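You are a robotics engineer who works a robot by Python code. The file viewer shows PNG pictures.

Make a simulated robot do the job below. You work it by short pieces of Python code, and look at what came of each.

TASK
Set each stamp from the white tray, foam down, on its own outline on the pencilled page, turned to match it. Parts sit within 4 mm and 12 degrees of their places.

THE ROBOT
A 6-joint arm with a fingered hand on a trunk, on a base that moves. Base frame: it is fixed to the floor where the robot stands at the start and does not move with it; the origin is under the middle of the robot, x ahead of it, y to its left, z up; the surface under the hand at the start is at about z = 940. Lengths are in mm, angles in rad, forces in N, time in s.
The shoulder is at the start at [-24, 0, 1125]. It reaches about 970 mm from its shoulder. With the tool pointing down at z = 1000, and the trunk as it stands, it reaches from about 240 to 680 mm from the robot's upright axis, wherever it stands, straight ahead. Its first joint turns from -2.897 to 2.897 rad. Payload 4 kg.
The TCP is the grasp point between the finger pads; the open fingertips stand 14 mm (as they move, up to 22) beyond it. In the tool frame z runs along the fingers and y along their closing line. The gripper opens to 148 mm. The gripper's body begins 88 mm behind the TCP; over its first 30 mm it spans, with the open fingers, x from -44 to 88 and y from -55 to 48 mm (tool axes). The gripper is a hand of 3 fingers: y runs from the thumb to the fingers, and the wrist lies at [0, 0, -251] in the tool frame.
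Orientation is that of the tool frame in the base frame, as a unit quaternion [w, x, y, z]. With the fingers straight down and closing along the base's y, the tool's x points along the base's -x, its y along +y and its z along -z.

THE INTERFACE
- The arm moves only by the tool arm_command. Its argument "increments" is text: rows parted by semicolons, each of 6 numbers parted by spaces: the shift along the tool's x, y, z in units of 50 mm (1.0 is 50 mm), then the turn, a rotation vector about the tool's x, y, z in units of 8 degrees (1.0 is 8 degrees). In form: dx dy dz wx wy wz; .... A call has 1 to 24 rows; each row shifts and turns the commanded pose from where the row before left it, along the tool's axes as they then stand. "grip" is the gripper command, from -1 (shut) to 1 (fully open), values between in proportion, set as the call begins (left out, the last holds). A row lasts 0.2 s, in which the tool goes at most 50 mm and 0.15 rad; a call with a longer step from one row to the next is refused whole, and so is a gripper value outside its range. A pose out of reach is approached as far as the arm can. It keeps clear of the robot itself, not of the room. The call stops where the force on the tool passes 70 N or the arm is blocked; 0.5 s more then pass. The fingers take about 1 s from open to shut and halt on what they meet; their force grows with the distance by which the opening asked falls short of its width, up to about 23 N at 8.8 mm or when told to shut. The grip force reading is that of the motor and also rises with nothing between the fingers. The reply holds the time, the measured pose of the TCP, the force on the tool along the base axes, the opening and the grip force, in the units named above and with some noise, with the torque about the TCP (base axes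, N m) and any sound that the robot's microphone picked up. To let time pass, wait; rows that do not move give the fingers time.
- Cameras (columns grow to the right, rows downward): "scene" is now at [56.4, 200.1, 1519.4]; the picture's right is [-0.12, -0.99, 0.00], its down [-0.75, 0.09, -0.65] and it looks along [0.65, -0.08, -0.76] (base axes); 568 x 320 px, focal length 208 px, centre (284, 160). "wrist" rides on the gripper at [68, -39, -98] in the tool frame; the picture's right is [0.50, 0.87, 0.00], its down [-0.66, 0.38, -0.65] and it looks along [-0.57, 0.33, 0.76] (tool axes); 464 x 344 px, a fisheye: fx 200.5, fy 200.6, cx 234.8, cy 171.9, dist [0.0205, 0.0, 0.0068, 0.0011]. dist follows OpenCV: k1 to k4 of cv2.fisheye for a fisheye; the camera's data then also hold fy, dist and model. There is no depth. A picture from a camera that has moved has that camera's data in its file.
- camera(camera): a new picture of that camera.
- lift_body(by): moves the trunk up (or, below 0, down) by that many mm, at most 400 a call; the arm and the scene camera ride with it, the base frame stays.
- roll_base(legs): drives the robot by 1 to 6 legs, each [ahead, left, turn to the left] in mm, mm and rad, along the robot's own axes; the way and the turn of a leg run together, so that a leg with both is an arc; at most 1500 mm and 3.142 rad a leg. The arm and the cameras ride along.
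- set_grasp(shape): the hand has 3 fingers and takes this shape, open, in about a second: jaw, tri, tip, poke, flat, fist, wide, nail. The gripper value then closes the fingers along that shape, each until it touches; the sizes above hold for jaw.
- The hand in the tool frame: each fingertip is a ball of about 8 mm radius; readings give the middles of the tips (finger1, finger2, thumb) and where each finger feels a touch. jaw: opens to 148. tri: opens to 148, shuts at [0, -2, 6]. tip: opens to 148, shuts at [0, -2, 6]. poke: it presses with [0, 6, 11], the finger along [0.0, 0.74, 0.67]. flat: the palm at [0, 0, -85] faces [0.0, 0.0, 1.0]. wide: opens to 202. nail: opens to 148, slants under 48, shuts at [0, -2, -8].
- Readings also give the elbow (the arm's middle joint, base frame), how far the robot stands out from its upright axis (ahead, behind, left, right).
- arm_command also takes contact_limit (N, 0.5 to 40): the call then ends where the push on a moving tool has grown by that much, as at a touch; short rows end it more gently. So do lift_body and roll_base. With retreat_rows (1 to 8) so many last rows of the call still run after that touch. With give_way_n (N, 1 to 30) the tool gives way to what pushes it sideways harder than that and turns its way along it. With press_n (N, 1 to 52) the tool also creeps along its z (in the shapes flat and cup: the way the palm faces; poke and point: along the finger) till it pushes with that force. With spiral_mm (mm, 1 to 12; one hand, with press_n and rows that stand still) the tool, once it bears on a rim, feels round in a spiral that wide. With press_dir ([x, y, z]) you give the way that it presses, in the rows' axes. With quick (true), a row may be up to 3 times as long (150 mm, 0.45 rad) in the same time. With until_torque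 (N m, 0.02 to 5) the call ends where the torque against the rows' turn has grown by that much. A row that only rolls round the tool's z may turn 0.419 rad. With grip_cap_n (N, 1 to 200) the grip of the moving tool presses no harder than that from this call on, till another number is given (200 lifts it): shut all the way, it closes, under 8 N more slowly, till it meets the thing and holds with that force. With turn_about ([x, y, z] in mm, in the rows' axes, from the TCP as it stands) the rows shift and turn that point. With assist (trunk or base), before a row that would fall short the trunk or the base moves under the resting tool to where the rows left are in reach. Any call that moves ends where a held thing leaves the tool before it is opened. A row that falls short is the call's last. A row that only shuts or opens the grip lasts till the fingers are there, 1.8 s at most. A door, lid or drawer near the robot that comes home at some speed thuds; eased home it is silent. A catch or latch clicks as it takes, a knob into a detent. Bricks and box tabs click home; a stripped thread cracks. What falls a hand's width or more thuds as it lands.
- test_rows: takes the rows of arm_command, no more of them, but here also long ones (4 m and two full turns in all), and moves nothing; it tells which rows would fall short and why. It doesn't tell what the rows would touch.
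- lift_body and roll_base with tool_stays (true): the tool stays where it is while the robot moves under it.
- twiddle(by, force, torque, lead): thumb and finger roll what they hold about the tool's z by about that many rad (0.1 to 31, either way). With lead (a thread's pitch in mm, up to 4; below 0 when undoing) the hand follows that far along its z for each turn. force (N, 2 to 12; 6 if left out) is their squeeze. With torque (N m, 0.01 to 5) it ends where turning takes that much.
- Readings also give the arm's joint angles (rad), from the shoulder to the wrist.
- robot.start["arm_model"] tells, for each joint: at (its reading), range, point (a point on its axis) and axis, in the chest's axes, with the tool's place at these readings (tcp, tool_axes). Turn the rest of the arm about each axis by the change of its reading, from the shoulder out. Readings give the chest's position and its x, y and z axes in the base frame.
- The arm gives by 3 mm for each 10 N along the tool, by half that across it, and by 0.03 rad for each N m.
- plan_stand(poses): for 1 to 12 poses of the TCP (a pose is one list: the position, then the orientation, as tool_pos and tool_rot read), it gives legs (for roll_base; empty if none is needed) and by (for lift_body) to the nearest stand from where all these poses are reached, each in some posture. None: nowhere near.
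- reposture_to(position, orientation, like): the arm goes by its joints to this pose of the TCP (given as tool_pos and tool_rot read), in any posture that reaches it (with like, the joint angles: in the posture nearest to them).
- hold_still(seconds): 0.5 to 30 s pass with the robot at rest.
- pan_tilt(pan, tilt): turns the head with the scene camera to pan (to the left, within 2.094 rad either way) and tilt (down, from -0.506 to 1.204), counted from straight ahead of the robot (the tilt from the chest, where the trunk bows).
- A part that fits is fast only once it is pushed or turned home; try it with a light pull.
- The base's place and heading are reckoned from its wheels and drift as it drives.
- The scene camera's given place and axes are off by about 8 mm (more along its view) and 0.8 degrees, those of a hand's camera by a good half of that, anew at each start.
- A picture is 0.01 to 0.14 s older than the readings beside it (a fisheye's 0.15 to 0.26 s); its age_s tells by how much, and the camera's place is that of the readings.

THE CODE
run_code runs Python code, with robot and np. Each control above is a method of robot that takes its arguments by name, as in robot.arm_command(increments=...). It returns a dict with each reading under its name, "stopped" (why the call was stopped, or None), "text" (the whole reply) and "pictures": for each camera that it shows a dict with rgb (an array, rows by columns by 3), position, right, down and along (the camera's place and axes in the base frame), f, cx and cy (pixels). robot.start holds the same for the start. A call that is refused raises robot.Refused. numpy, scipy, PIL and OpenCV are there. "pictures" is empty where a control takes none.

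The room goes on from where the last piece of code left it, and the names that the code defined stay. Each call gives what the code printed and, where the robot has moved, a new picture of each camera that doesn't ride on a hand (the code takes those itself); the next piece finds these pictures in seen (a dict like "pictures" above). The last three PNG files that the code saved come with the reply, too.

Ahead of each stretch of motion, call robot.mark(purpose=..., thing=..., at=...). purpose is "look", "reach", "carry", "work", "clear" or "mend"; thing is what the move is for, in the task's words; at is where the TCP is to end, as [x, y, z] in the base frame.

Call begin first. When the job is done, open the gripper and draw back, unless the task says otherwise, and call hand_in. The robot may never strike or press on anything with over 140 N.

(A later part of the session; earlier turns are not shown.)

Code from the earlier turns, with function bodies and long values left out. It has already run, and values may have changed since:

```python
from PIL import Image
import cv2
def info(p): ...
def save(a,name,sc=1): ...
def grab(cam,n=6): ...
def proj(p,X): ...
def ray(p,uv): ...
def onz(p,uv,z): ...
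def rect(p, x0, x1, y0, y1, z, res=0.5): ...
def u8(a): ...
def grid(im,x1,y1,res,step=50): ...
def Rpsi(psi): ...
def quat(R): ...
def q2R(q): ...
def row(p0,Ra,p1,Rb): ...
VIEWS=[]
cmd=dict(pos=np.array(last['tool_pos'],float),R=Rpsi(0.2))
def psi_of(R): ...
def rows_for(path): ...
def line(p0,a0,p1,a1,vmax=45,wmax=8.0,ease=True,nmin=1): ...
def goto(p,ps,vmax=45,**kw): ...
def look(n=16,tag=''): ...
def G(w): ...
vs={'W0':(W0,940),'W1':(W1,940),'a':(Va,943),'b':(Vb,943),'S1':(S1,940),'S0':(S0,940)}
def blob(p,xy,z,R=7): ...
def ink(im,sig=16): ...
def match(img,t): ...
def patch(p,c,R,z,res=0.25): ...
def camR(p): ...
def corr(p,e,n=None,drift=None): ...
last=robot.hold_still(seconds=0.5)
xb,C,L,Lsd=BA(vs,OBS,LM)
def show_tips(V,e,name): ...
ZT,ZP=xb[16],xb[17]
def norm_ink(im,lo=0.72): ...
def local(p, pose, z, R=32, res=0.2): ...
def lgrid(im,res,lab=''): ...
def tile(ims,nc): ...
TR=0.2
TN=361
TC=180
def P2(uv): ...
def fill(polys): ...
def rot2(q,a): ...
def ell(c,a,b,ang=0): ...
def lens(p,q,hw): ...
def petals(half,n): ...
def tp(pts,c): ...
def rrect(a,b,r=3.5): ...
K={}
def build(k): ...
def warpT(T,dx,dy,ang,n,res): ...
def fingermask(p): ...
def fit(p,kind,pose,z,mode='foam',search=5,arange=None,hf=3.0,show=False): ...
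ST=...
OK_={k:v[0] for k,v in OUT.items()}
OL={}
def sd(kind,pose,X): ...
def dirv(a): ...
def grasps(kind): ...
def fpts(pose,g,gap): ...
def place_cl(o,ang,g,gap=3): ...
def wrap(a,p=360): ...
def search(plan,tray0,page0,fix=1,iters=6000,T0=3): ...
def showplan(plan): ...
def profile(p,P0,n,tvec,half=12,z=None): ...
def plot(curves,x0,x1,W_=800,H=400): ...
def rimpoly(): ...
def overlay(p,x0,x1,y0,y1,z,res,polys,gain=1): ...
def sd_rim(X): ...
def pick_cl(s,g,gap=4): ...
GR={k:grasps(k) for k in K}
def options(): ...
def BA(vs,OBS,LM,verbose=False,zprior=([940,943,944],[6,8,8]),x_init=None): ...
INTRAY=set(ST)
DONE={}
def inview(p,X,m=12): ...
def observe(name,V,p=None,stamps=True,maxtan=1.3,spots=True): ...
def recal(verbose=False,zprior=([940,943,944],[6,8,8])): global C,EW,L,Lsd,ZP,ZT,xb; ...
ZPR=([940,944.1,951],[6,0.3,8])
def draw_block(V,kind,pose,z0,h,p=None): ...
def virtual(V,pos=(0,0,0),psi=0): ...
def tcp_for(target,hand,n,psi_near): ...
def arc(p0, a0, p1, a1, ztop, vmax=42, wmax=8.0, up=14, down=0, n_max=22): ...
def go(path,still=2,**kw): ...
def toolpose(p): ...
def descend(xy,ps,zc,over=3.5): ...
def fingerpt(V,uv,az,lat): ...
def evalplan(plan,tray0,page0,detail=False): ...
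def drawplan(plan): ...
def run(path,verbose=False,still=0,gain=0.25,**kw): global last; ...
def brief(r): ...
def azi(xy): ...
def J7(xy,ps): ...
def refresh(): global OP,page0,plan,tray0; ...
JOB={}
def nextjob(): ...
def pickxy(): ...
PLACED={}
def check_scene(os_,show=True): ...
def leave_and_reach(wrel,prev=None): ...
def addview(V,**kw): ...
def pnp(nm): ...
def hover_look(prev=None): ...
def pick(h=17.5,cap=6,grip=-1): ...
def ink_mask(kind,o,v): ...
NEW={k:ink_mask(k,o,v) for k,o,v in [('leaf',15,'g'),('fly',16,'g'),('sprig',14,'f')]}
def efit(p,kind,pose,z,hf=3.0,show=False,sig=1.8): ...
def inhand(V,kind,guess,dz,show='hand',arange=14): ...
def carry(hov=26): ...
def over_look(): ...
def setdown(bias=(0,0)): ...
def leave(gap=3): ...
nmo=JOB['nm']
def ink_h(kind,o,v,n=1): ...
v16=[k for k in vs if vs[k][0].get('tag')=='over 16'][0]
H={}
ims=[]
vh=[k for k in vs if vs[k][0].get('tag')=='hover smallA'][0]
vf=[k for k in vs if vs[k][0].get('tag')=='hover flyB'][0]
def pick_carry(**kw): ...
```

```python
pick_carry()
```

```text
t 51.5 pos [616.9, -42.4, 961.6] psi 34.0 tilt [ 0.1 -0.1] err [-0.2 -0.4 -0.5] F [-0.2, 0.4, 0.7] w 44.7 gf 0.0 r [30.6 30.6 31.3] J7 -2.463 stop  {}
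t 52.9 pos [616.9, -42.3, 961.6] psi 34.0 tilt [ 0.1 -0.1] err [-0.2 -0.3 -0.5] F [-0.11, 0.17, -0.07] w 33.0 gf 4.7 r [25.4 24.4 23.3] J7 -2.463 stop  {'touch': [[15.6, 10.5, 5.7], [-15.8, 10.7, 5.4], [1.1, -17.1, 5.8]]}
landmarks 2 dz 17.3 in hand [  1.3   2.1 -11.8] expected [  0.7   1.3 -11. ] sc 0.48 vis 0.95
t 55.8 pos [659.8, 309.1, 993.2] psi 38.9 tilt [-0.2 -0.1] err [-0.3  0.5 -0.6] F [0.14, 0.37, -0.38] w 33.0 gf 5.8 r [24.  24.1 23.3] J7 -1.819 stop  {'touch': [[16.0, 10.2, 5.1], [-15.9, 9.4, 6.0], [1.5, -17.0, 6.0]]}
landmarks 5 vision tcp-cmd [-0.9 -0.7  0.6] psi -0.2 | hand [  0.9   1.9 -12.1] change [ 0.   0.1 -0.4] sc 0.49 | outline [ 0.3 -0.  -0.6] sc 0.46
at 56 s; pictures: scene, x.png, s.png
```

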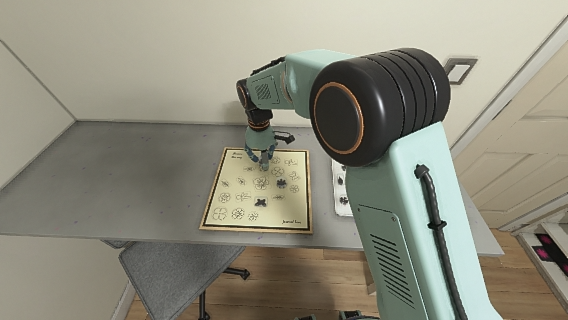

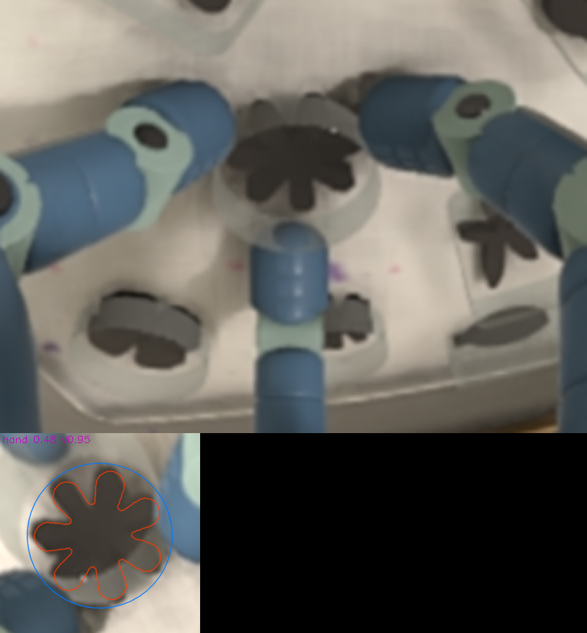

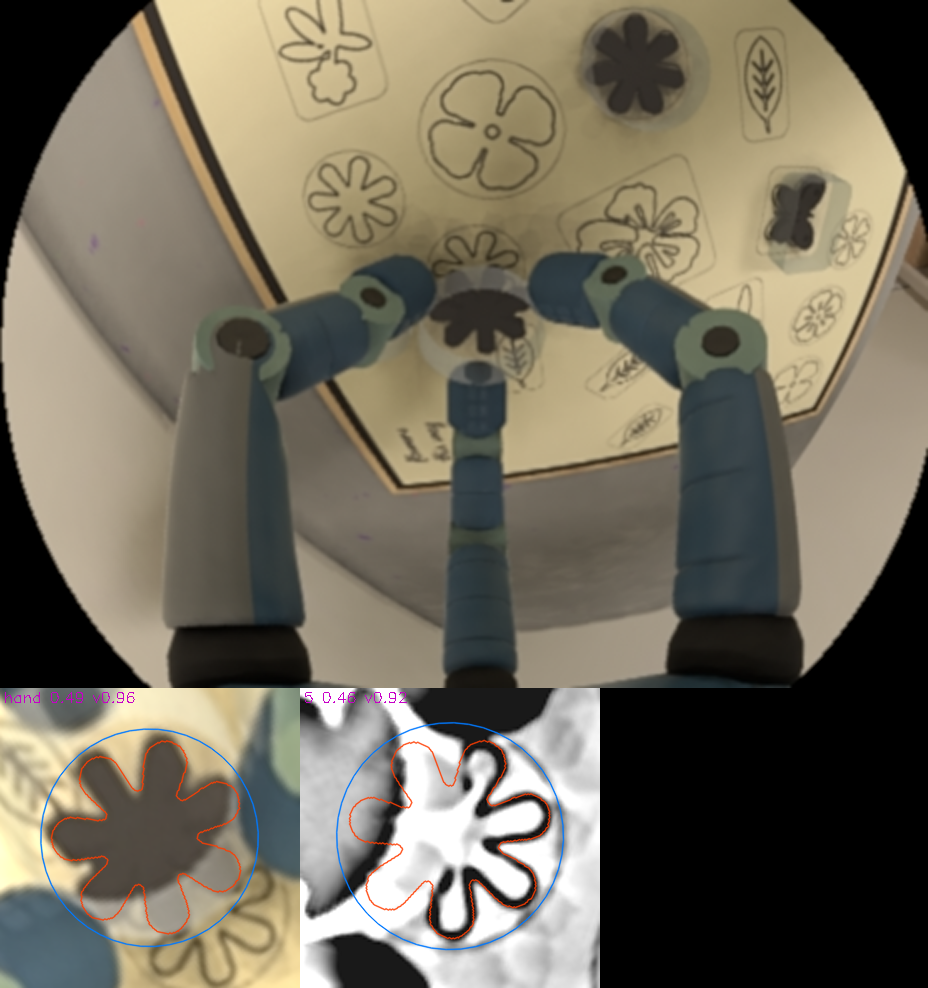

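```python
WCHK={}
def check_wrist(p,show=True,maxtan=1.0):
    ims=[]
    for o in DONE:
        d=np.array([*OL[o][:2],ZP])-p['position']
        if not inview(p,[*OL[o][:2],ZP],25) or np.hypot(d[0],d[1])/-d[2]>maxtan: continue
        f=fit(p,OK_[o],OL[o],ZP,search=5,arange=16)
        if f['vis']<0.85: continue
        f=efit(p,OK_[o],f['pose'],ZP,show='%d'%o); e=f['pose']-OL[o]; WCHK.setdefault(o,[]).append((e,f['sc'],np.hypot(d[0],d[1])/-d[2])); print('  wrist check',o,OK_[o],e.round(1),'sc %.2f tan %.2f'%(f['sc'],np.hypot(d[0],d[1])/-d[2])); ims.append(f['im'])
    return ims
check_wrist(pnp(JOB['nm']))
setdown(bias=(-0.3,0.6))
```

```text
wrist check 11 daisy [1.1 0.5 0.1] sc 0.56 tan 0.40
t 58.1 pos [660.3, 310.7, 967.5] psi 39.5 tilt [-0.1  0.1] err [-0.1  1.1  3.7] F [0.9, 0.2, 0.8] w 32.8 gf 6.5 r [24.  23.8 23.3] J7 -1.827 stop stopped in row 9: the force on the tool  {'touch': [[16.3, 10.2, 5.7], [-16.5, 9.6, 5.0], [1.0, -17.1, 5.6]]}
landmarks 3 contact z-expected -0.8 | error by foam [-0.1  0.   0.1] sc 0.37 by tcp [-0.1  0.5 -0.2]
at 58 s; pictures: scene, w.png
```

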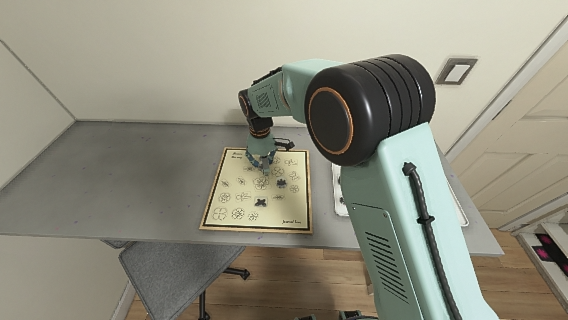

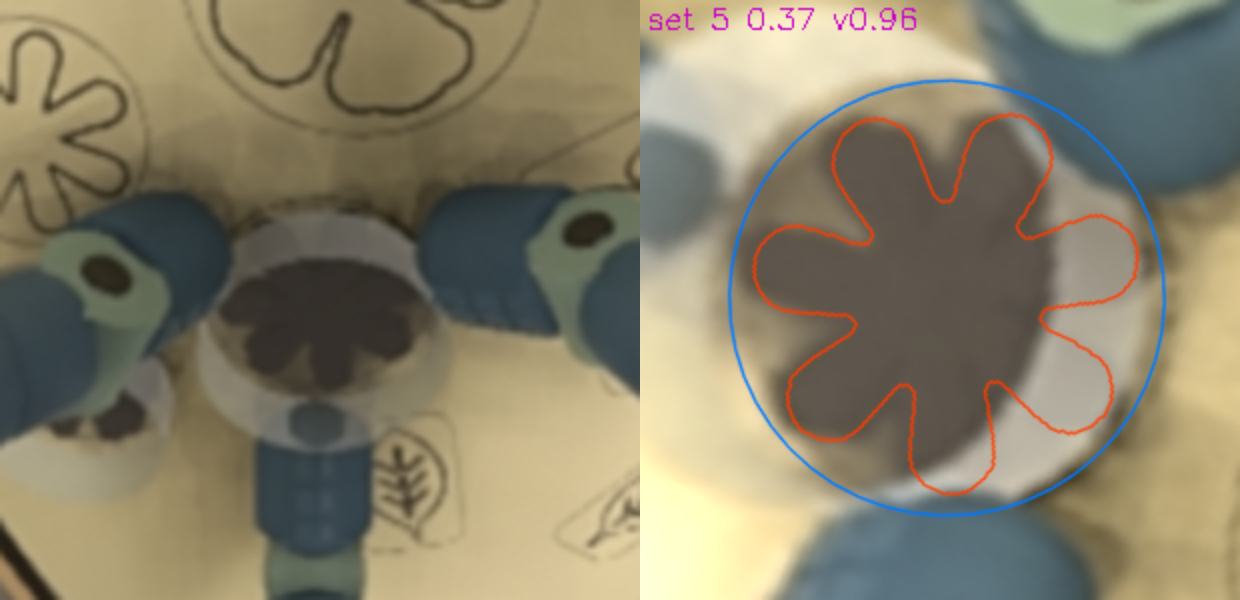

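```python
leave()
```

```text
NEXT roseB -> 18 o 33 psi -5 turn -7 clear 7.7 20.3
t 59.8 pos [660.0, 309.6, 989.0] psi 39.5 tilt [-0.1  0.1] err [-0.4  0.  -2.5] F [-1.1, 0.2, -0.1] w 44.1 gf 0.0 r [29.5 30.4 29.4] J7 -1.827 stop  {}
t 63.1 pos [522.0, -159.9, 991.9] psi -4.6 tilt [ 0.3 -0.1] err [ 1.8 -0.4 -2.3] F [0.19, -0.08, -0.28] w 46.1 gf 0.0 r [30.4 30.1 30.5] J7 -2.143 stop  {}
landmarks 6 vision tcp-cmd [ 1.1 -0.  -1.1] | stamp [ 520.1 -159.2   -8.6] moved [-0.2  0.3 -1. ] sc 0.91 vis 1.00
scene check 5 daisy [ 0.  -0.3  0.1] sc 0.91 vis 1.00
at 63 s; pictures: scene, s.png
```

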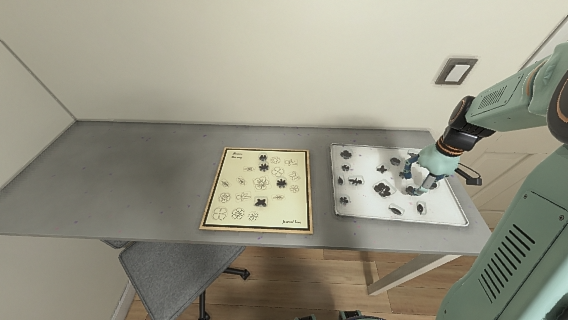

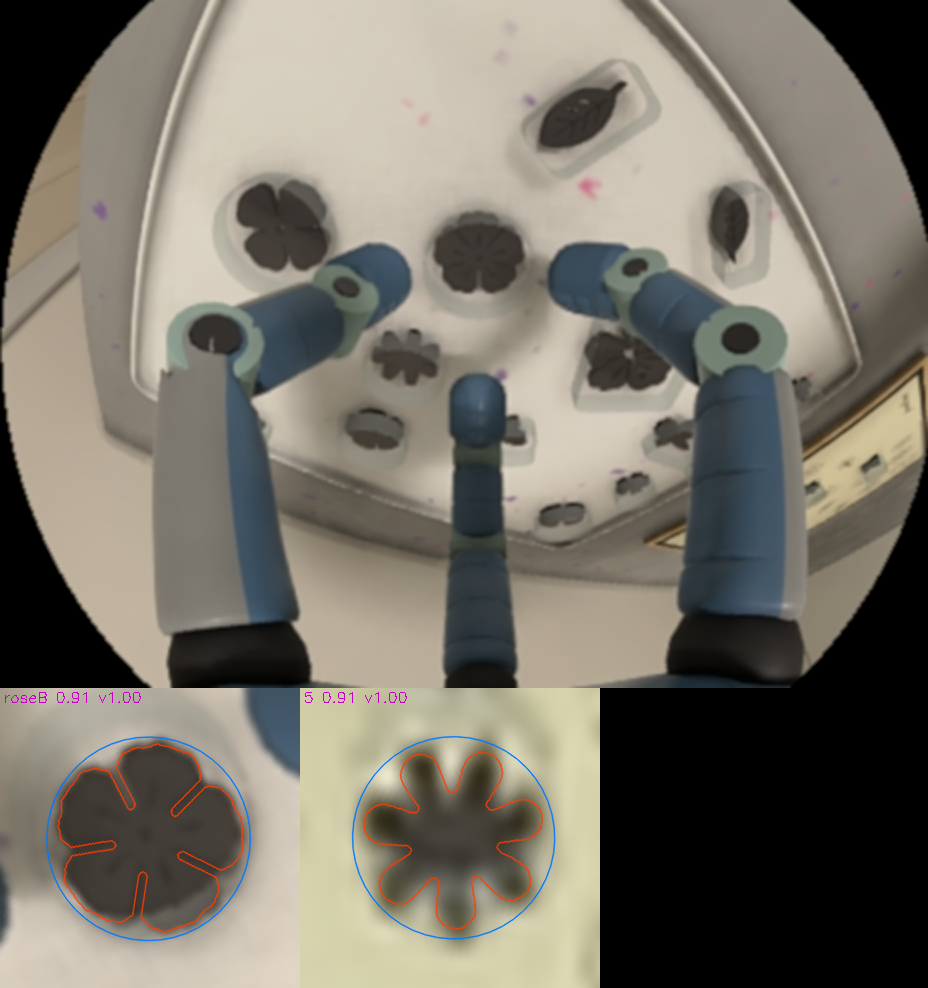

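```python
_ol=over_look
def over_look():
    _ol(); check_wrist(pnp(JOB['nm']))
pick_carry()
```

```text
t 65.0 pos [518.6, -158.7, 960.5] psi -4.6 tilt [ 0.2 -0.1] err [-0.8  0.5 -1.7] F [-0.2, 0.1, -0.6] w 46.1 gf 0.1 r [30.4 30.1 30.5] J7 -2.149 stop  {}
t 66.3 pos [518.7, -158.8, 960.4] psi -4.6 tilt [ 0.3 -0.1] err [-0.7  0.4 -1.8] F [0.1, 0.08, 0.35] w 36.4 gf 5.7 r [26.6 25.2 25.3] J7 -2.149 stop  {'touch': [[16.4, 10.8, 4.3], [-17.6, 10.7, 5.9], [-0.3, -18.2, 6.0]]}
landmarks 2 dz 16.0 in hand [-0.2  1.  -4.6] expected [ 0.1 -0.5 -4. ] sc 0.51 vis 0.95
t 70.3 pos [494.8, 392.2, 991.8] psi -10.1 tilt [0.1 0.1] err [-0.2 -0.4 -0.6] F [0.01, 0.57, -0.11] w 35.8 gf 5.8 r [24.7 25.2 25.3] J7 -0.607 stop  {'touch': [[17.2, 11.7, 6.1], [-17.3, 11.6, 6.2], [-0.1, -19.4, 5.9]]}
landmarks 4 vision tcp-cmd [-0.5 -0.7  0.1] psi 0.1 | hand [-0.3  0.8 -4.7] change [ 0.3  0.1 -0.2] sc 0.56 | outline [ 0.1 -0.1  0.1] sc 0.48
at 70 s; pictures: scene, x.png, s.png
```

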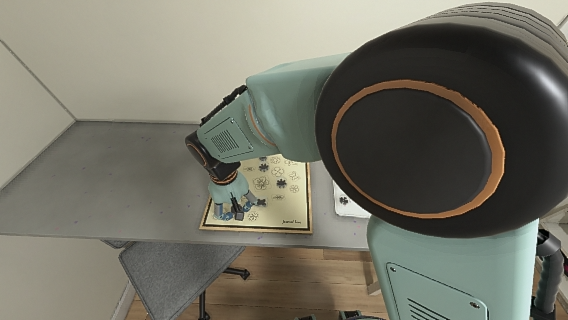

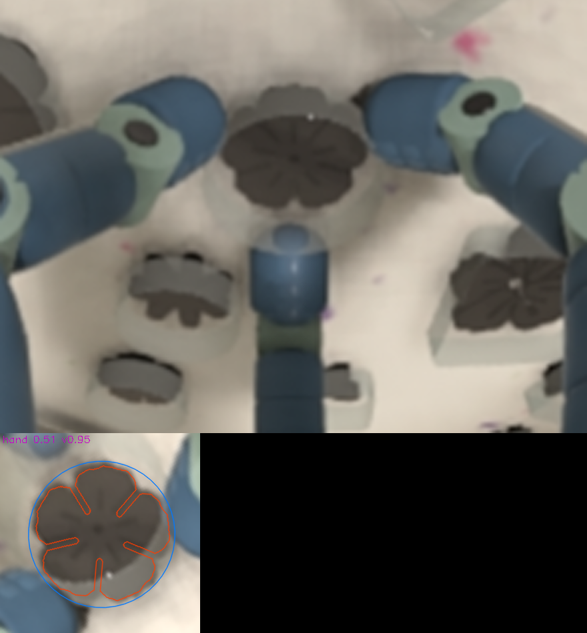

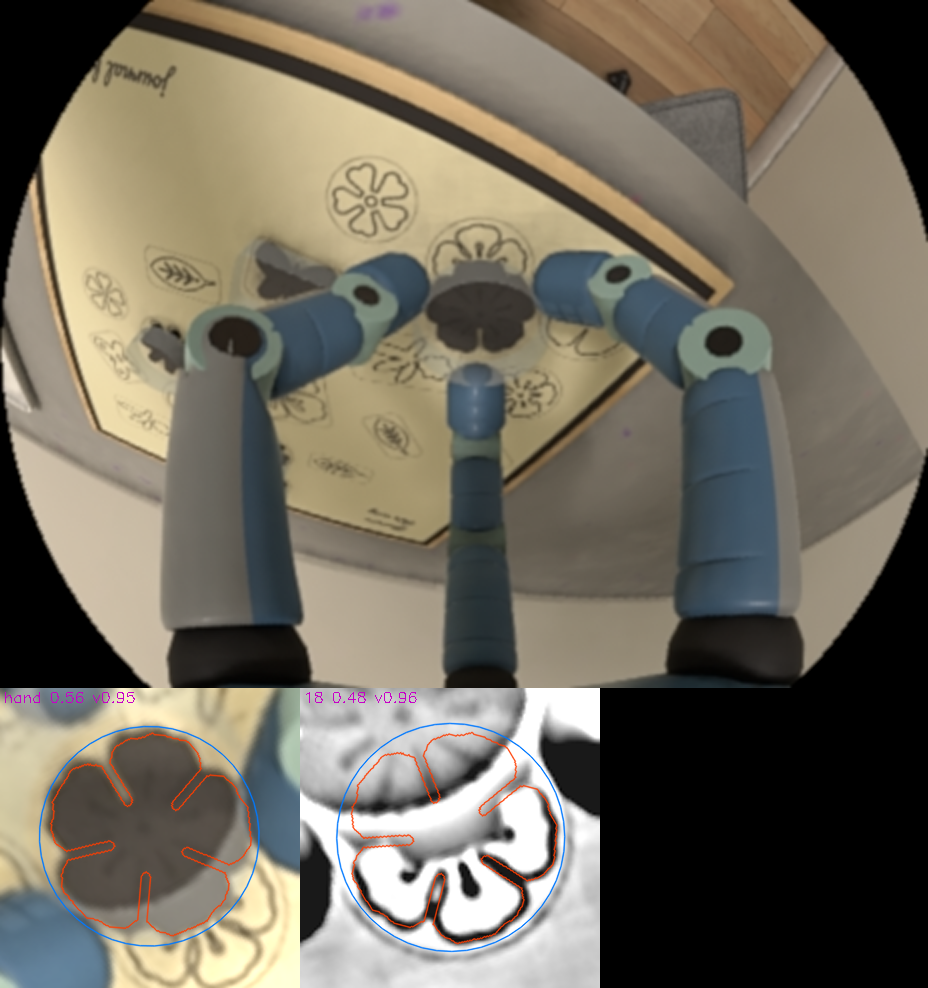

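```python
def pick(h=17.8,cap=6,grip=-1):
    s=JOB['s']; f=JOB['f']; ST[s]=f['pose'].copy(); xy=pickxy()+0.6*(cmd['pos'][:2]-JOB['act'][:2])+JOB.get('shift',0); ps=ST[s][2]-JOB['rel'] if K[JOB['kind']]['n']==1 else JOB['psi']
    zt=ZT+h+0.9*(cmd['pos'][2]-0.5*(JOB['act'][2]+last['tool_pos'][2])); p0=cmd['pos'].copy(); a0=cmd['psi']
    path=[([*(p0[:2]+(xy-p0[:2])*u),p0[2]+(zt-p0[2])*w],a0+(ps-a0)*u) for u,w in [(.5,.15),(1,.35),(1,.55),(1,.75),(1,.9),(1,1)]]
    r=run(path,contact_limit=JOB.get('cl',4),gain=0)
    if r['stopped']: print('TOUCHED EARLY'); V=look(); save(u8(V['rgb']),'s.png',3); return False
    return close(cap,grip)
def close(cap=6,grip=-1):
    s=JOB['s']; ps=cmd['psi']
    r=run([(cmd['pos'].copy(),cmd['psi'])],still=2,grip=grip,grip_cap_n=cap,gain=0)
    V=look(tag='gripped '+s); INTRAY.discard(s); nm,n=addview(V,maxtan=1.6); p=pnp(nm); act,Ra=toolpose(p)
    dz=0.5*(act[2]+r['tool_pos'][2])-ZT
    guess=(*rot2(ST[s][:2]-act[:2],-ps),ST[s][2]-ps)
    f=inhand(V,JOB['kind'],guess,dz,arange=20); JOB.update(hand=f['pose'],dz=dz,w=r['width'])
    print('landmarks',n,'dz %.1f'%dz,'in hand',f['pose'].round(1),'expected',np.round(guess,1),'sc %.2f vis %.2f'%(f['sc'],f['vis']))
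    save(np.vstack([cv2.resize(u8(V['rgb'][60:260,130:350]*1.15),(880,800),interpolation=cv2.INTER_CUBIC),np.hstack([f['im'],np.zeros((300,580,3),np.uint8)])]),'s.png')
    return True
def setdown(bias=(0,0)):
    o=JOB['o']; kd=JOB['kind']; JOB['hand']=JOB['hand2']; tg=OL[o]+[*bias,0]; xy,ps=tcp_for(tg,JOB['hand'],K[kd]['n'],cmd['psi'])
    zoff=cmd['pos'][2]-JOB['act'][2]
    r=run(descend(xy+0.6*(cmd['pos'][:2]-JOB['act'][:2]),ps,ZP+JOB['dz']+zoff-0.5,over=4.5),contact_limit=2.0,gain=0)
    DONE[o]=JOB['s']; JOB['contact']=bool(r['stopped']); return down_look()
def down_look():
    o=JOB['o']; kd=JOB['kind']
    V=look(tag='down %d'%o); nm,n=addview(V,maxtan=1.8); p=pnp(nm); act,Ra=toolpose(p)
    pa=cmd['psi']+wrap(psi_of(Ra)-cmd['psi']); e2=np.array([*(act[:2]+rot2(JOB['hand'][:2],pa)-OL[o][:2]),wrap(pa+JOB['hand'][2]-OL[o][2],360/K[kd]['n'])])
    f=efit(p,kd,OL[o]+e2,ZP,show='set %d'%o); e1=f['pose']-OL[o]
    print('landmarks',n,'contact' if JOB['contact'] else 'NO CONTACT','z-expected %.1f'%(act[2]-ZP-JOB['dz']),'| error by foam',e1.round(1),'sc %.2f'%f['sc'],'by tcp',e2.round(1))
    JOB.update(err=(e1+e2)/2)
    save(np.hstack([cv2.resize(u8(V['rgb'][80:230,160:320]*1.3),(427,400),interpolation=cv2.INTER_CUBIC),cv2.resize(f['im'],(400,400))]),'w.png')
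    return JOB['contact'] and max(np.hypot(*e1[:2]),np.hypot(*e2[:2]))<2.5 and abs(e1[2])<5 and abs(act[2]-ZP-JOB['dz'])<2.5
if setdown(): leave()
```

```text
t 72.3 pos [494.3, 394.0, 967.5] psi -10.1 tilt [0.1 0.2] err [-0.7  1.1  5.7] F [0.3, -0.4, 1.1] w 36.3 gf 5.8 r [26.  25.2 25.3] J7 -0.604 stop stopped in row 8: the force on the tool  {'touch': [[17.2, 10.8, 5.5], [-16.9, 11.0, 6.7], [-0.2, -19.0, 6.0]]}
landmarks 1 contact z-expected 0.9 | error by foam [ 0.5 -0.1  0.7] sc 0.50 by tcp [ 0.3 -0.2 -0.2]
NEXT daisyB -> 2 o 114 psi -57 turn -55 clear 7.2 1.0
t 73.8 pos [493.1, 392.8, 990.6] psi -10.1 tilt [0.1 0.2] err [-1.9 -0.1 -0.9] F [0.0, 0.4, 0.4] w 44.0 gf 0.1 r [29.4 29.9 29.8] J7 -0.607 stop  {}
t 77.5 pos [582.3, -164.9, 995.4] psi -57.4 tilt [-0.3  0.2] err [-0.3  0.9  1.2] F [-0.03, -0.56, -0.64] w 45.4 gf 0.0 r [29.4 29.9 29.8] J7 -1.145 stop  {}
landmarks 5 vision tcp-cmd [ 0.7  0.4 -0.1] | stamp [ 582.4 -165.7  -20.7] moved [-0.3  0.1  0.6] sc 0.84 vis 1.00
scene check 18 rose [ 0.8 -0.3  1. ] sc 0.95 vis 1.00
at 78 s; pictures: scene, w.png, s.png
```

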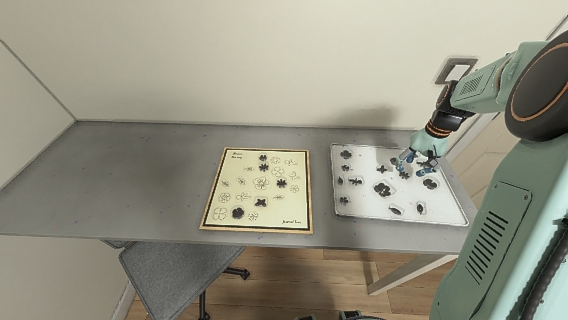

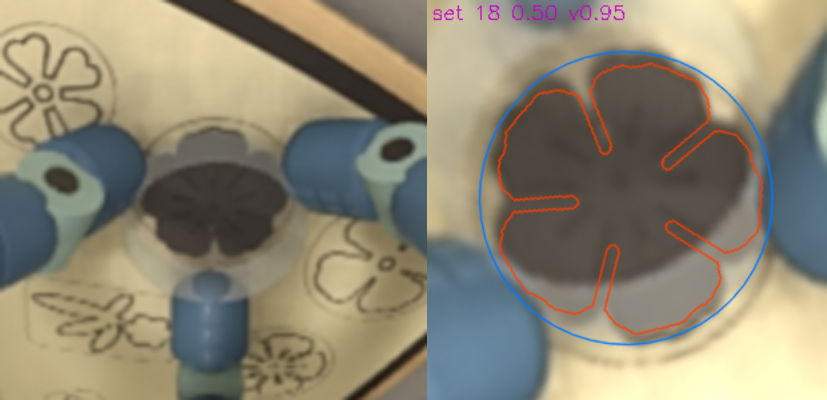

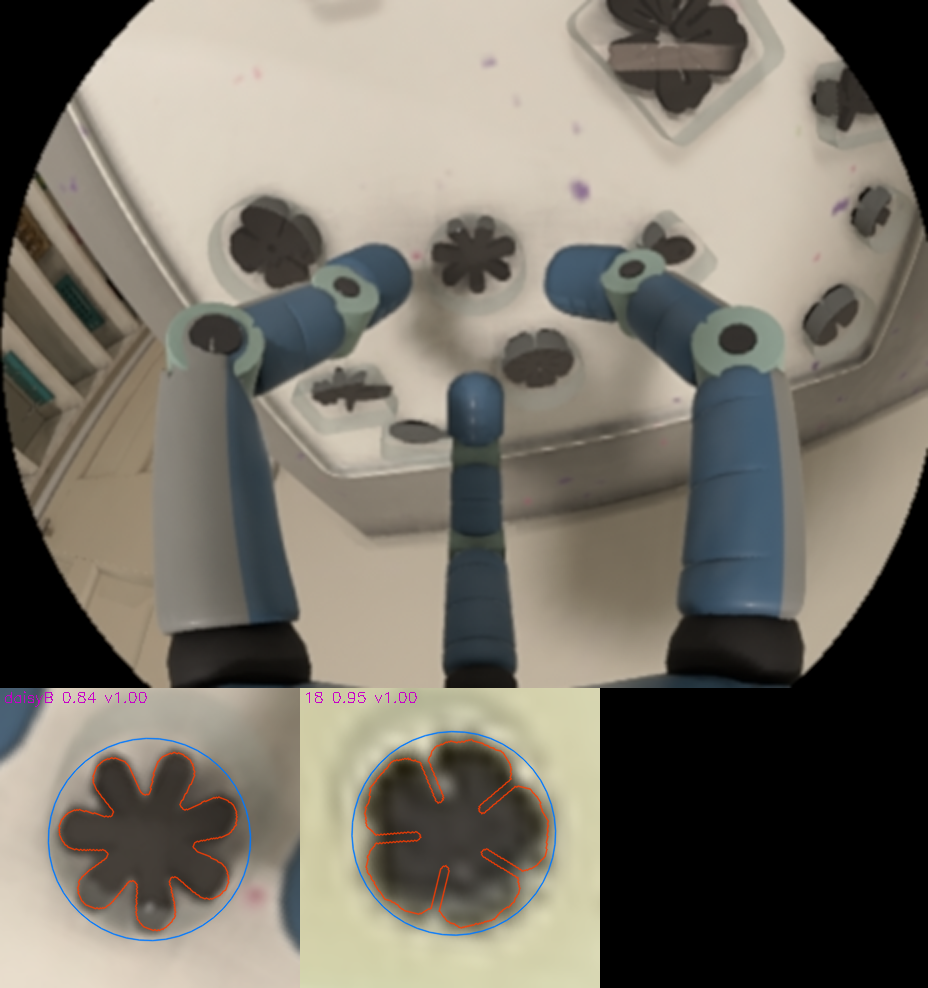

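```python
pick_carry(h=18.3)
def clearance_now(gap=0,bias=(0,0)):
    o=JOB['o']; kd=JOB['kind']; xy,ps=tcp_for(OL[o]+[*bias,0],JOB['hand2'],K[kd]['n'],cmd['psi']); e=dirv(ps+np.array([150,30,270])); out=[]
    tips=np.array(last['fingertips']); r0=np.hypot(tips[:,0],tips[:,1]) if gap==0 else np.full(3,JOB['g']['r']+gap)
    for i in range(3):
        X=np.array([xy+e[i]*r0[i],xy+e[i]*(r0[i]+4.5)]); c=[((sd(OK_[t],OL[t]+PLACED.get(t,0),X)-[9,10]).min(),t) for t in DONE if t!=o]; out.append('%.1f to %d'%min(c))
    print('finger clearance, gap',gap,out)
clearance_now(0,(0.4,-0.6));clearance_now(2,(0.4,-0.6))
```

```text
t 79.3 pos [582.9, -166.4, 961.1] psi -57.4 tilt [-0.3  0.2] err [ 1.  -0.5 -1.1] F [0.2, 1.1, 0.7] w 45.4 gf 0.1 r [29.4 29.9 29.8] J7 -1.148 stop  {}
t 80.7 pos [582.8, -166.4, 961.1] psi -57.4 tilt [-0.3  0.2] err [ 0.9 -0.5 -1.1] F [-0.2, 0.02, 0.3] w 34.1 gf 5.6 r [24.5 23.9 24.1] J7 -1.148 stop  {'touch': [[17.3, 8.8, 5.3], [-15.7, 9.2, 5.2], [1.5, -18.3, 5.9]]}
landmarks 2 dz 17.1 in hand [ 0.2  0.8 37.3] expected [-0.1 -0.1 36.6] sc 0.52 vis 0.95
t 84.6 pos [688.9, 268.0, 991.3] psi -113.8 tilt [ 0.2 -0. ] err [-0.2  0.1 -2.2] F [0.18, 0.15, -0.2] w 34.0 gf 6.5 r [24.3 23.2 24.1] J7 0.756 stop  {'touch': [[17.1, 9.1, 5.0], [-15.2, 8.5, 4.6], [0.6, -17.4, 6.4]]}
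landmarks 2 vision tcp-cmd [-1.   0.3 -2. ] psi 0.1 | hand [-0.3  0.5 37.7] change [-0.2 -0.1  0.5] sc 0.51 | outline [ 0.   0.2 -1.1] sc 0.58
  wrist check 11 daisy [1.  0.3 0.9] sc 0.44 tan 0.99
  wrist check 1 small [-0.9 -1.3 -0.3] sc 0.48 tan 0.32
  wrist check 5 daisy [-0.3 -0.6  0.2] sc 0.51 tan 0.28
finger clearance, gap 0 ['3.3 to 1', '43.8 to 1', '2.9 to 5']
finger clearance, gap 2 ['2.4 to 1', '49.1 to 1', '0.8 to 5']
at 85 s; pictures: scene, x.png, s.png
```

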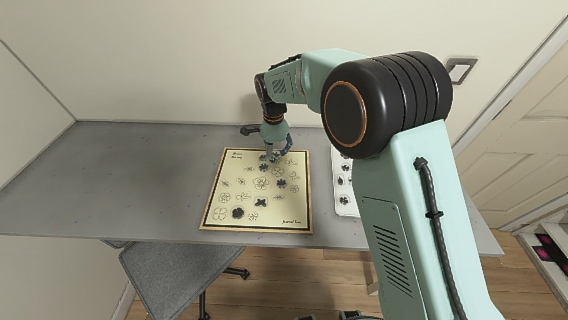

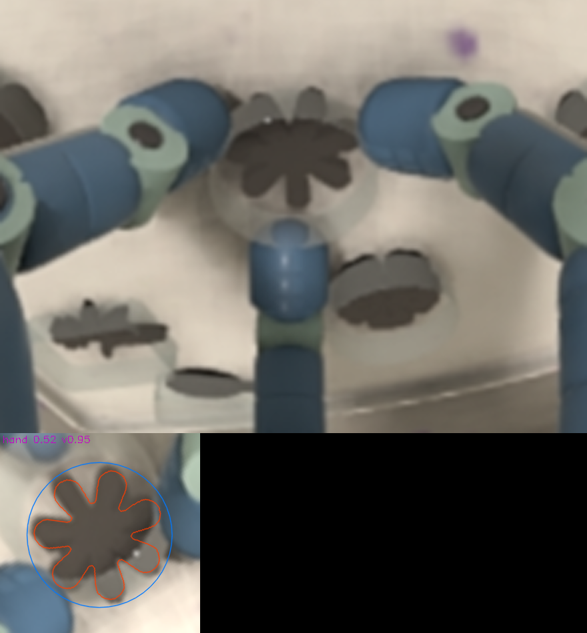

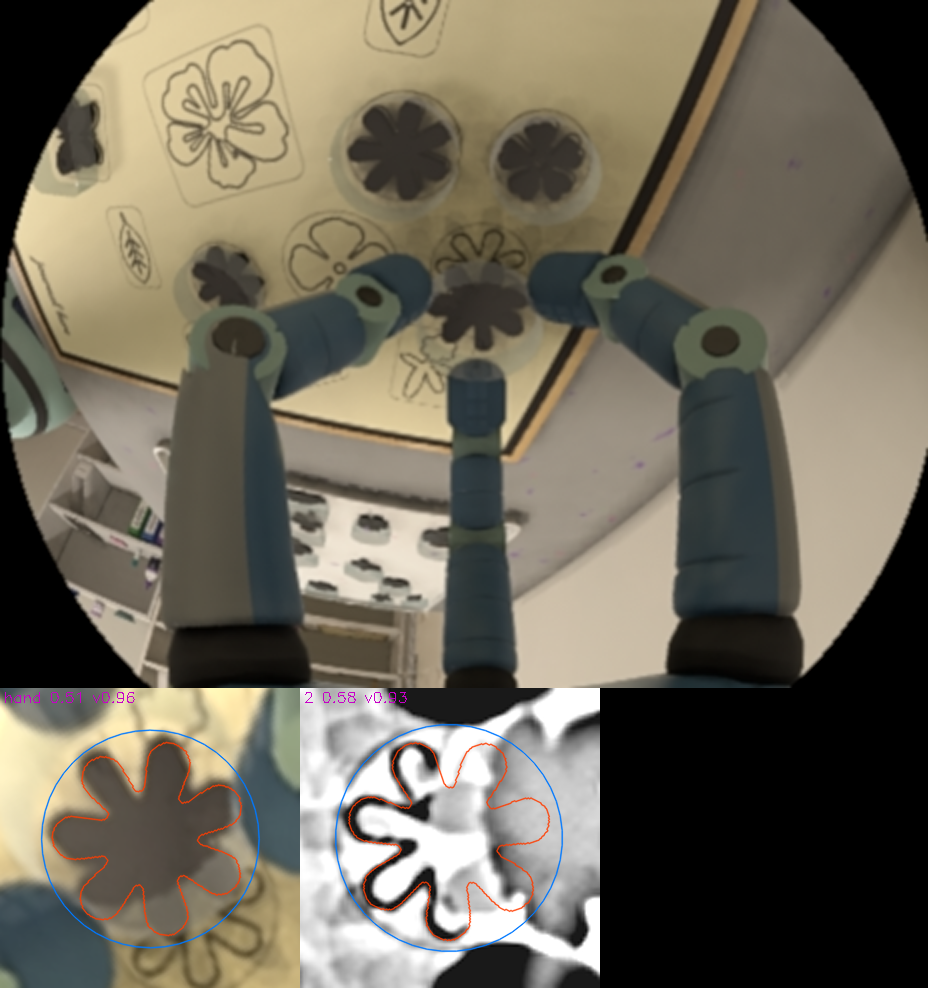

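```python
if setdown(bias=(0.6,-0.9)): leave(gap=2); check_scene([1,5,2]);
```

```text
t 86.8 pos [690.9, 266.9, 968.0] psi -114.3 tilt [ 0.2 -0. ] err [0.6 0.2 3. ] F [0.6, 0.8, 0.8] w 33.7 gf 6.5 r [24.3 24.1 24.1] J7 0.761 stop stopped in row 8: the force on the tool  {'touch': [[17.3, 9.0, 5.2], [-16.1, 9.4, 6.5], [2.0, -18.4, 5.4]]}
landmarks 1 contact z-expected 0.6 | error by foam [ 0.9 -2.3 -0.8] sc 0.31 by tcp [ 0.7 -1.4  0.2]
NEXT sprigB -> 3 end 180 psi -191 turn 182 clear 8.8 21.1
t 88.3 pos [690.7, 265.1, 991.0] psi -114.3 tilt [ 0.3 -0.1] err [ 0.4 -1.6 -1. ] F [0.0, -0.6, -0.3] w 41.9 gf 0.0 r [27.8 28.5 28.6] J7 0.757 stop  {}
t 91.5 pos [622.0, -253.2, 995.0] psi 168.5 tilt [ 0.1 -0. ] err [ 0.3 -0.5  0.8] F [-0.17, -0.3, 0.07] w 47.1 gf 0.0 r [30.9 31.4 30.9] J7 1.108 stop  {}
landmarks 4 vision tcp-cmd [ 1.1 -0.8  1.8] | stamp [ 621.3 -258.4 -100.1] moved [ 0.6 -0.8  1.3] sc 0.74 vis 0.97
scene check 2 daisy [ 0.9 -1.1 -0.7] sc 0.91 vis 1.00
scene check 1 small [-0.6 -0.8 -0.1] sc 0.90 vis 1.00
scene check 5 daisy [ 0.1 -0.4  0. ] sc 0.91 vis 1.00
scene check 2 daisy [ 0.9 -1.1 -0.7] sc 0.91 vis 1.00
at 92 s; pictures: scene, w.png, s.png
```

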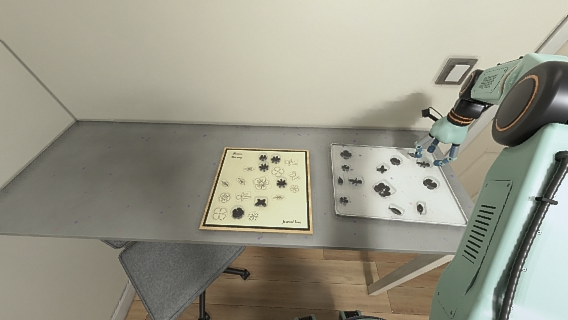

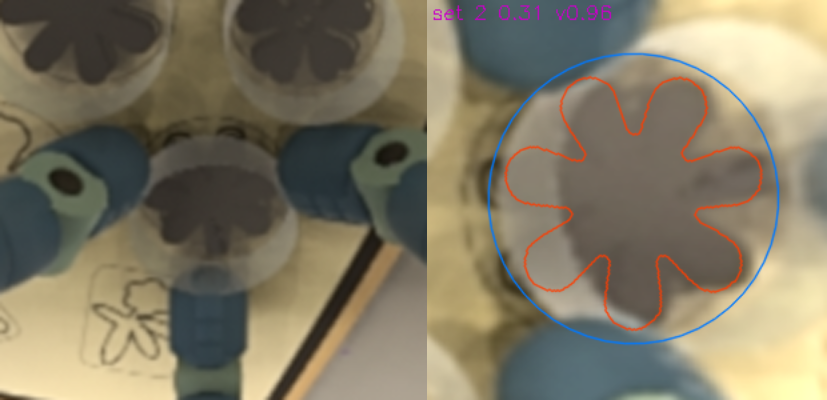

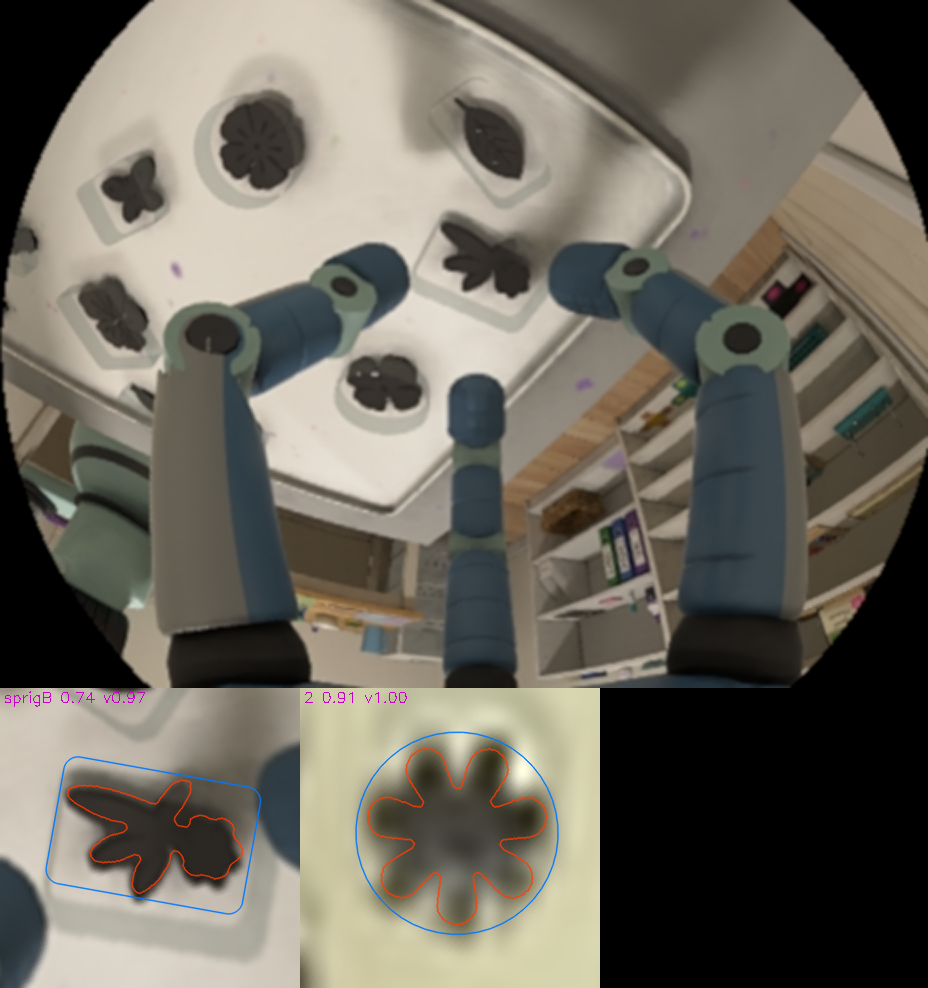

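```python
_hl=hover_look
def refine_hover():
    f=efit(JOB['p'],JOB['kind'],JOB['f']['pose'],ZT); print('edge fit',f['pose'].round(1),(f['pose']-JOB['f']['pose']).round(1),'%.2f'%f['sc']); JOB['f']['pose']=f['pose']
def hover_look(prev=None):
    _hl(prev); refine_hover()
refine_hover(); pick_carry()
```

```text
edge fit [ 620.2 -257.9 -100.2] [-1.1  0.5 -0.1] 0.57
t 93.3 pos [621.3, -253.3, 960.3] psi 170.1 tilt [-0.  -0.1] err [ 0.9 -0.8 -0.6] F [0.3, -0.4, -0.4] w 47.1 gf 0.0 r [30.9 31.4 30.9] J7 1.082 stop  {}
t 94.8 pos [621.1, -253.3, 960.2] psi 170.1 tilt [-0.  -0.1] err [ 0.7 -0.8 -0.7] F [0.19, -0.03, 0.11] w 35.5 gf 6.4 r [25.2 24.7 22.5] J7 1.082 stop  {'touch': [[15.8, 13.5, 4.7], [-16.3, 11.3, 6.2], [0.0, -17.6, 5.2]]}
landmarks 5 dz 15.8 in hand [ 0.6  7.6 90.4] expected [ 0.8  4.7 90. ] sc 0.55 vis 0.96
code29:24: RuntimeWarning: invalid value encountered in power
  zl=q0[2]+(p1[2]-q0[2])*s; hump=np.clip(ztop-zl,0,None)*np.minimum(1,np.minimum(s*D/45,(1-s)*D/60))**0.6*(s<0.9999)
t 99.3 pos [661.4, 101.7, 1014.4] psi -52.1 tilt [0.3 0.3] err [ 0.8  1.1 -0.6] F [0.2, 0.8, 0.0] w 34.1 gf 6.0 r [25.5 25.  22.5] J7 -0.641 stop  {'touch': [[16.1, 13.2, 6.1], [-15.8, 13.0, 5.9], [0.3, -17.8, 5.7]]}
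t 101.0 pos [671.8, 206.7, 992.6] psi -10.4 tilt [-0.1  0. ] err [-0.9  0.   0.4] F [-0.02, -0.26, -0.37] w 34.7 gf 5.8 r [25.  25.  22.5] J7 -1.154 stop  {'touch': [[15.8, 13.2, 3.7], [-15.8, 12.6, 5.7], [-0.5, -17.2, 4.7]]}
landmarks 3 vision tcp-cmd [-0.4 -0.2 -0. ] psi -0.0 | hand [ 0.4  7.9 89.7] change [ 0.2  0.6 -0.7] sc 0.57 | outline [ 0.3 -0.2 -2.3] sc 0.36
  wrist check 11 daisy [ 1.5  1.7 -0. ] sc 0.46 tan 0.60
at 101 s; pictures: scene, x.png, s.png
```

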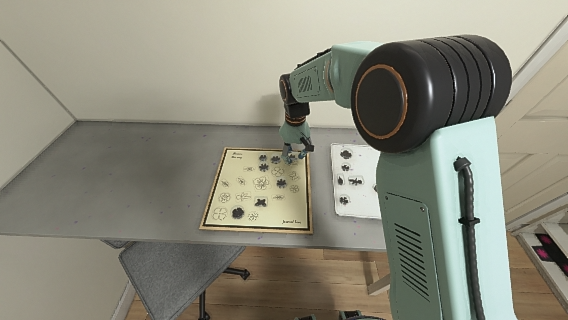

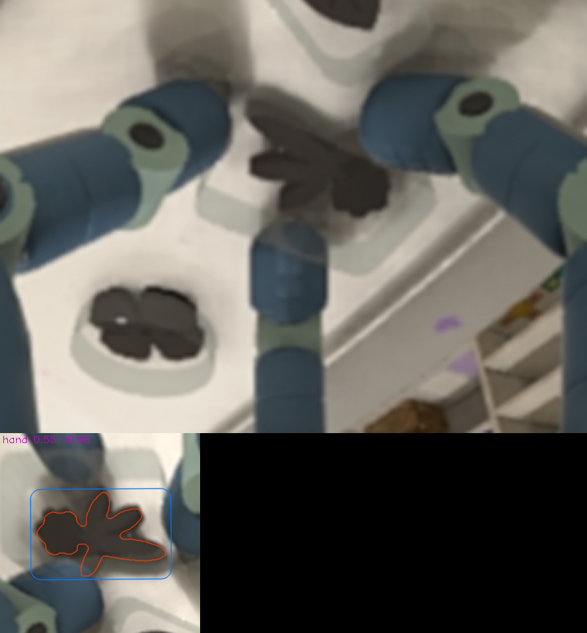

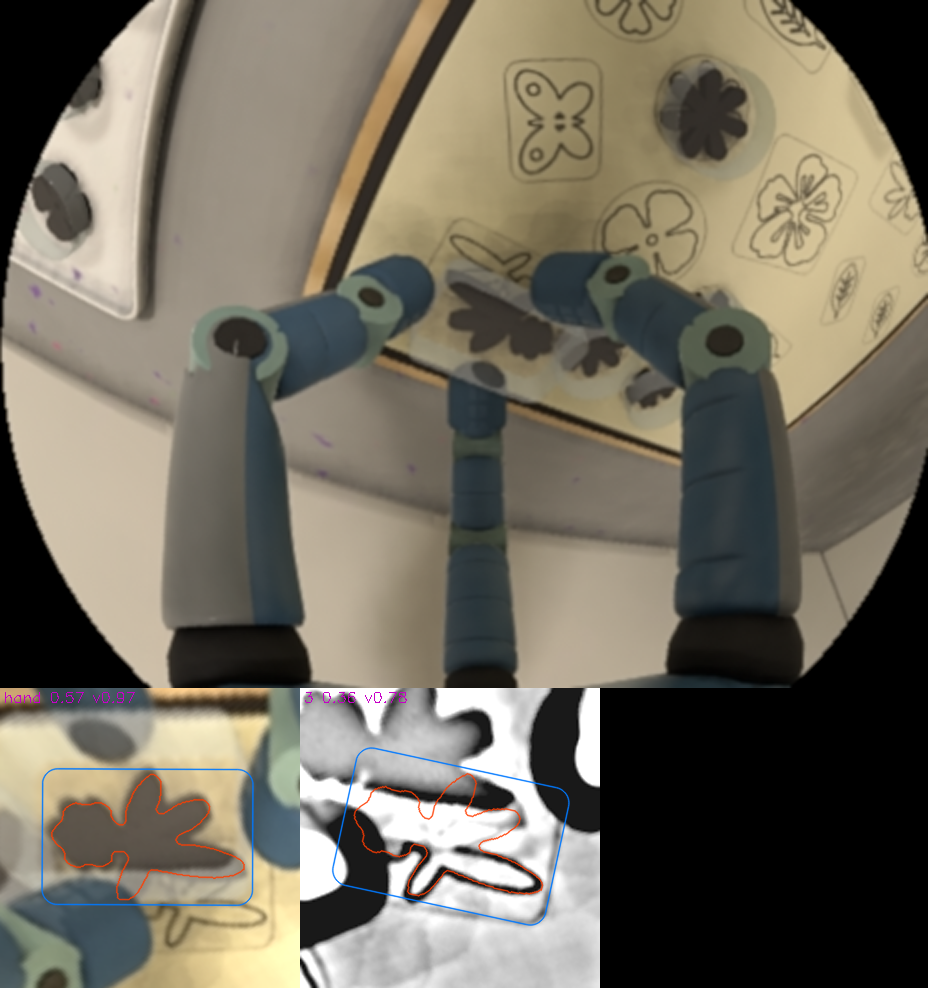

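```python
def arc(p0,a0,p1,a1,ztop,vmax=42,wmax=8.45,up=14):
    p0=np.array(p0,float);p1=np.array(p1,float);D=np.linalg.norm((p1-p0)[:2])
    pre=[(p0+[0,0,h],a0) for h in ([up*0.35,up] if up else [])]
    q0=p0+[0,0,up]
    for n in range(2,60):
        w=np.ones(n)
        if n>=3: w[0]=0.45;w[-1]=0.4
        if n>=6: w[1]=0.85;w[-2]=0.8
        s=np.clip(np.cumsum(w)/w.sum(),0,1)
        zl=q0[2]+(p1[2]-q0[2])*s; hump=np.clip(ztop-zl,0,None)*np.minimum(1,np.minimum(s*D/45,(1-s)*D/60))**0.6*(s<0.9999)
        P=np.column_stack([q0[:2]+np.outer(s,(p1-q0)[:2]),zl+hump])
        if np.linalg.norm(np.diff(np.vstack([q0,P]),axis=0),axis=1).max()<=vmax and abs(a1-a0)*w.max()/w.sum()<=wmax: break
    return pre+[(p,a0+(a1-a0)*t) for p,t in zip(P,s)]
def go(path,still=2,**kw):
    global last
    path=list(path)
    while len(path)>24:
        run(path[:2],gain=0,**kw); path=path[2:]; kw.pop('grip',None)
    if len(path)+still<=24: return run(path,still=still,gain=0.3,**kw)
    run(path,gain=0.3,**kw); last=robot.hold_still(seconds=0.5); return last
def pick(h=18,cap=6,grip=-1):
    s=JOB['s']; f=JOB['f']; ST[s]=f['pose'].copy(); xy=pickxy()+0.4*(cmd['pos'][:2]-JOB['act'][:2])+JOB.get('shift',0); ps=ST[s][2]-JOB['rel'] if K[JOB['kind']]['n']==1 else JOB['psi']
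    zt=ZT+h+0.4*(cmd['pos'][2]-0.5*(JOB['act'][2]+last['tool_pos'][2])); p0=cmd['pos'].copy(); a0=cmd['psi']
    path=[([*(p0[:2]+(xy-p0[:2])*u),p0[2]+(zt-p0[2])*w],a0+(ps-a0)*u) for u,w in [(.5,.15),(1,.35),(1,.55),(1,.75),(1,.9),(1,1)]]
    r=run(path,contact_limit=JOB.get('cl',4),gain=0)
    if r['stopped']: print('TOUCHED EARLY'); V=look(); save(u8(V['rgb']),'s.png',3); return False
    return close(cap,grip)
clearance_now(3)
if setdown(): leave()
```

```text
finger clearance, gap 3 ['30.5 to 2', '22.1 to 2', '65.8 to 2']
t 103.2 pos [673.8, 206.3, 966.0] psi -9.9 tilt [-0.1  0. ] err [1.1 0.  4.3] F [0.2, -0.3, 0.8] w 34.8 gf 6.7 r [25.  24.4 22.5] J7 -1.164 stop stopped in row 8: the force on the tool  {'touch': [[16.4, 12.2, 4.4], [-16.5, 12.8, 4.9], [-0.4, -17.1, 4.8]]}
landmarks 1 contact z-expected -0.1 | error by foam [ 1.1 -0.2  0.1] sc 0.46 by tcp [ 1.  -0.8 -0.2]
NEXT sprigA -> 14 end 0 psi -5 turn -168 clear 4.4 7.9
t 104.8 pos [671.9, 206.1, 990.8] psi -9.9 tilt [-0.  -0.1] err [-0.8 -0.2  0.8] F [0.7, 0.9, -0.2] w 46.1 gf 0.0 r [30.  29.8 30. ] J7 -1.164 stop  {}
t 106.7 pos [572.5, 3.1, 993.9] psi -5.5 tilt [0.2 0.3] err [ 0.4 -1.1 -0.3] F [0.51, -0.53, -0.37] w 44.6 gf 0.1 r [32.  31.2 30.7] J7 -1.71 stop  {}
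landmarks 9 vision tcp-cmd [ 0.6 -0.5  0.9] | stamp [572.4   9.7 -94.9] moved [-0.2  0.6  0.5] sc 0.83 vis 0.95
scene check 3 sprig [ 0.9 -1.   1.4] sc 0.92 vis 1.00
edge fit [572.5   9.4 -94.8] [ 0.1 -0.4  0.1] 0.62
at 107 s; pictures: scene, w.png, s.png
```

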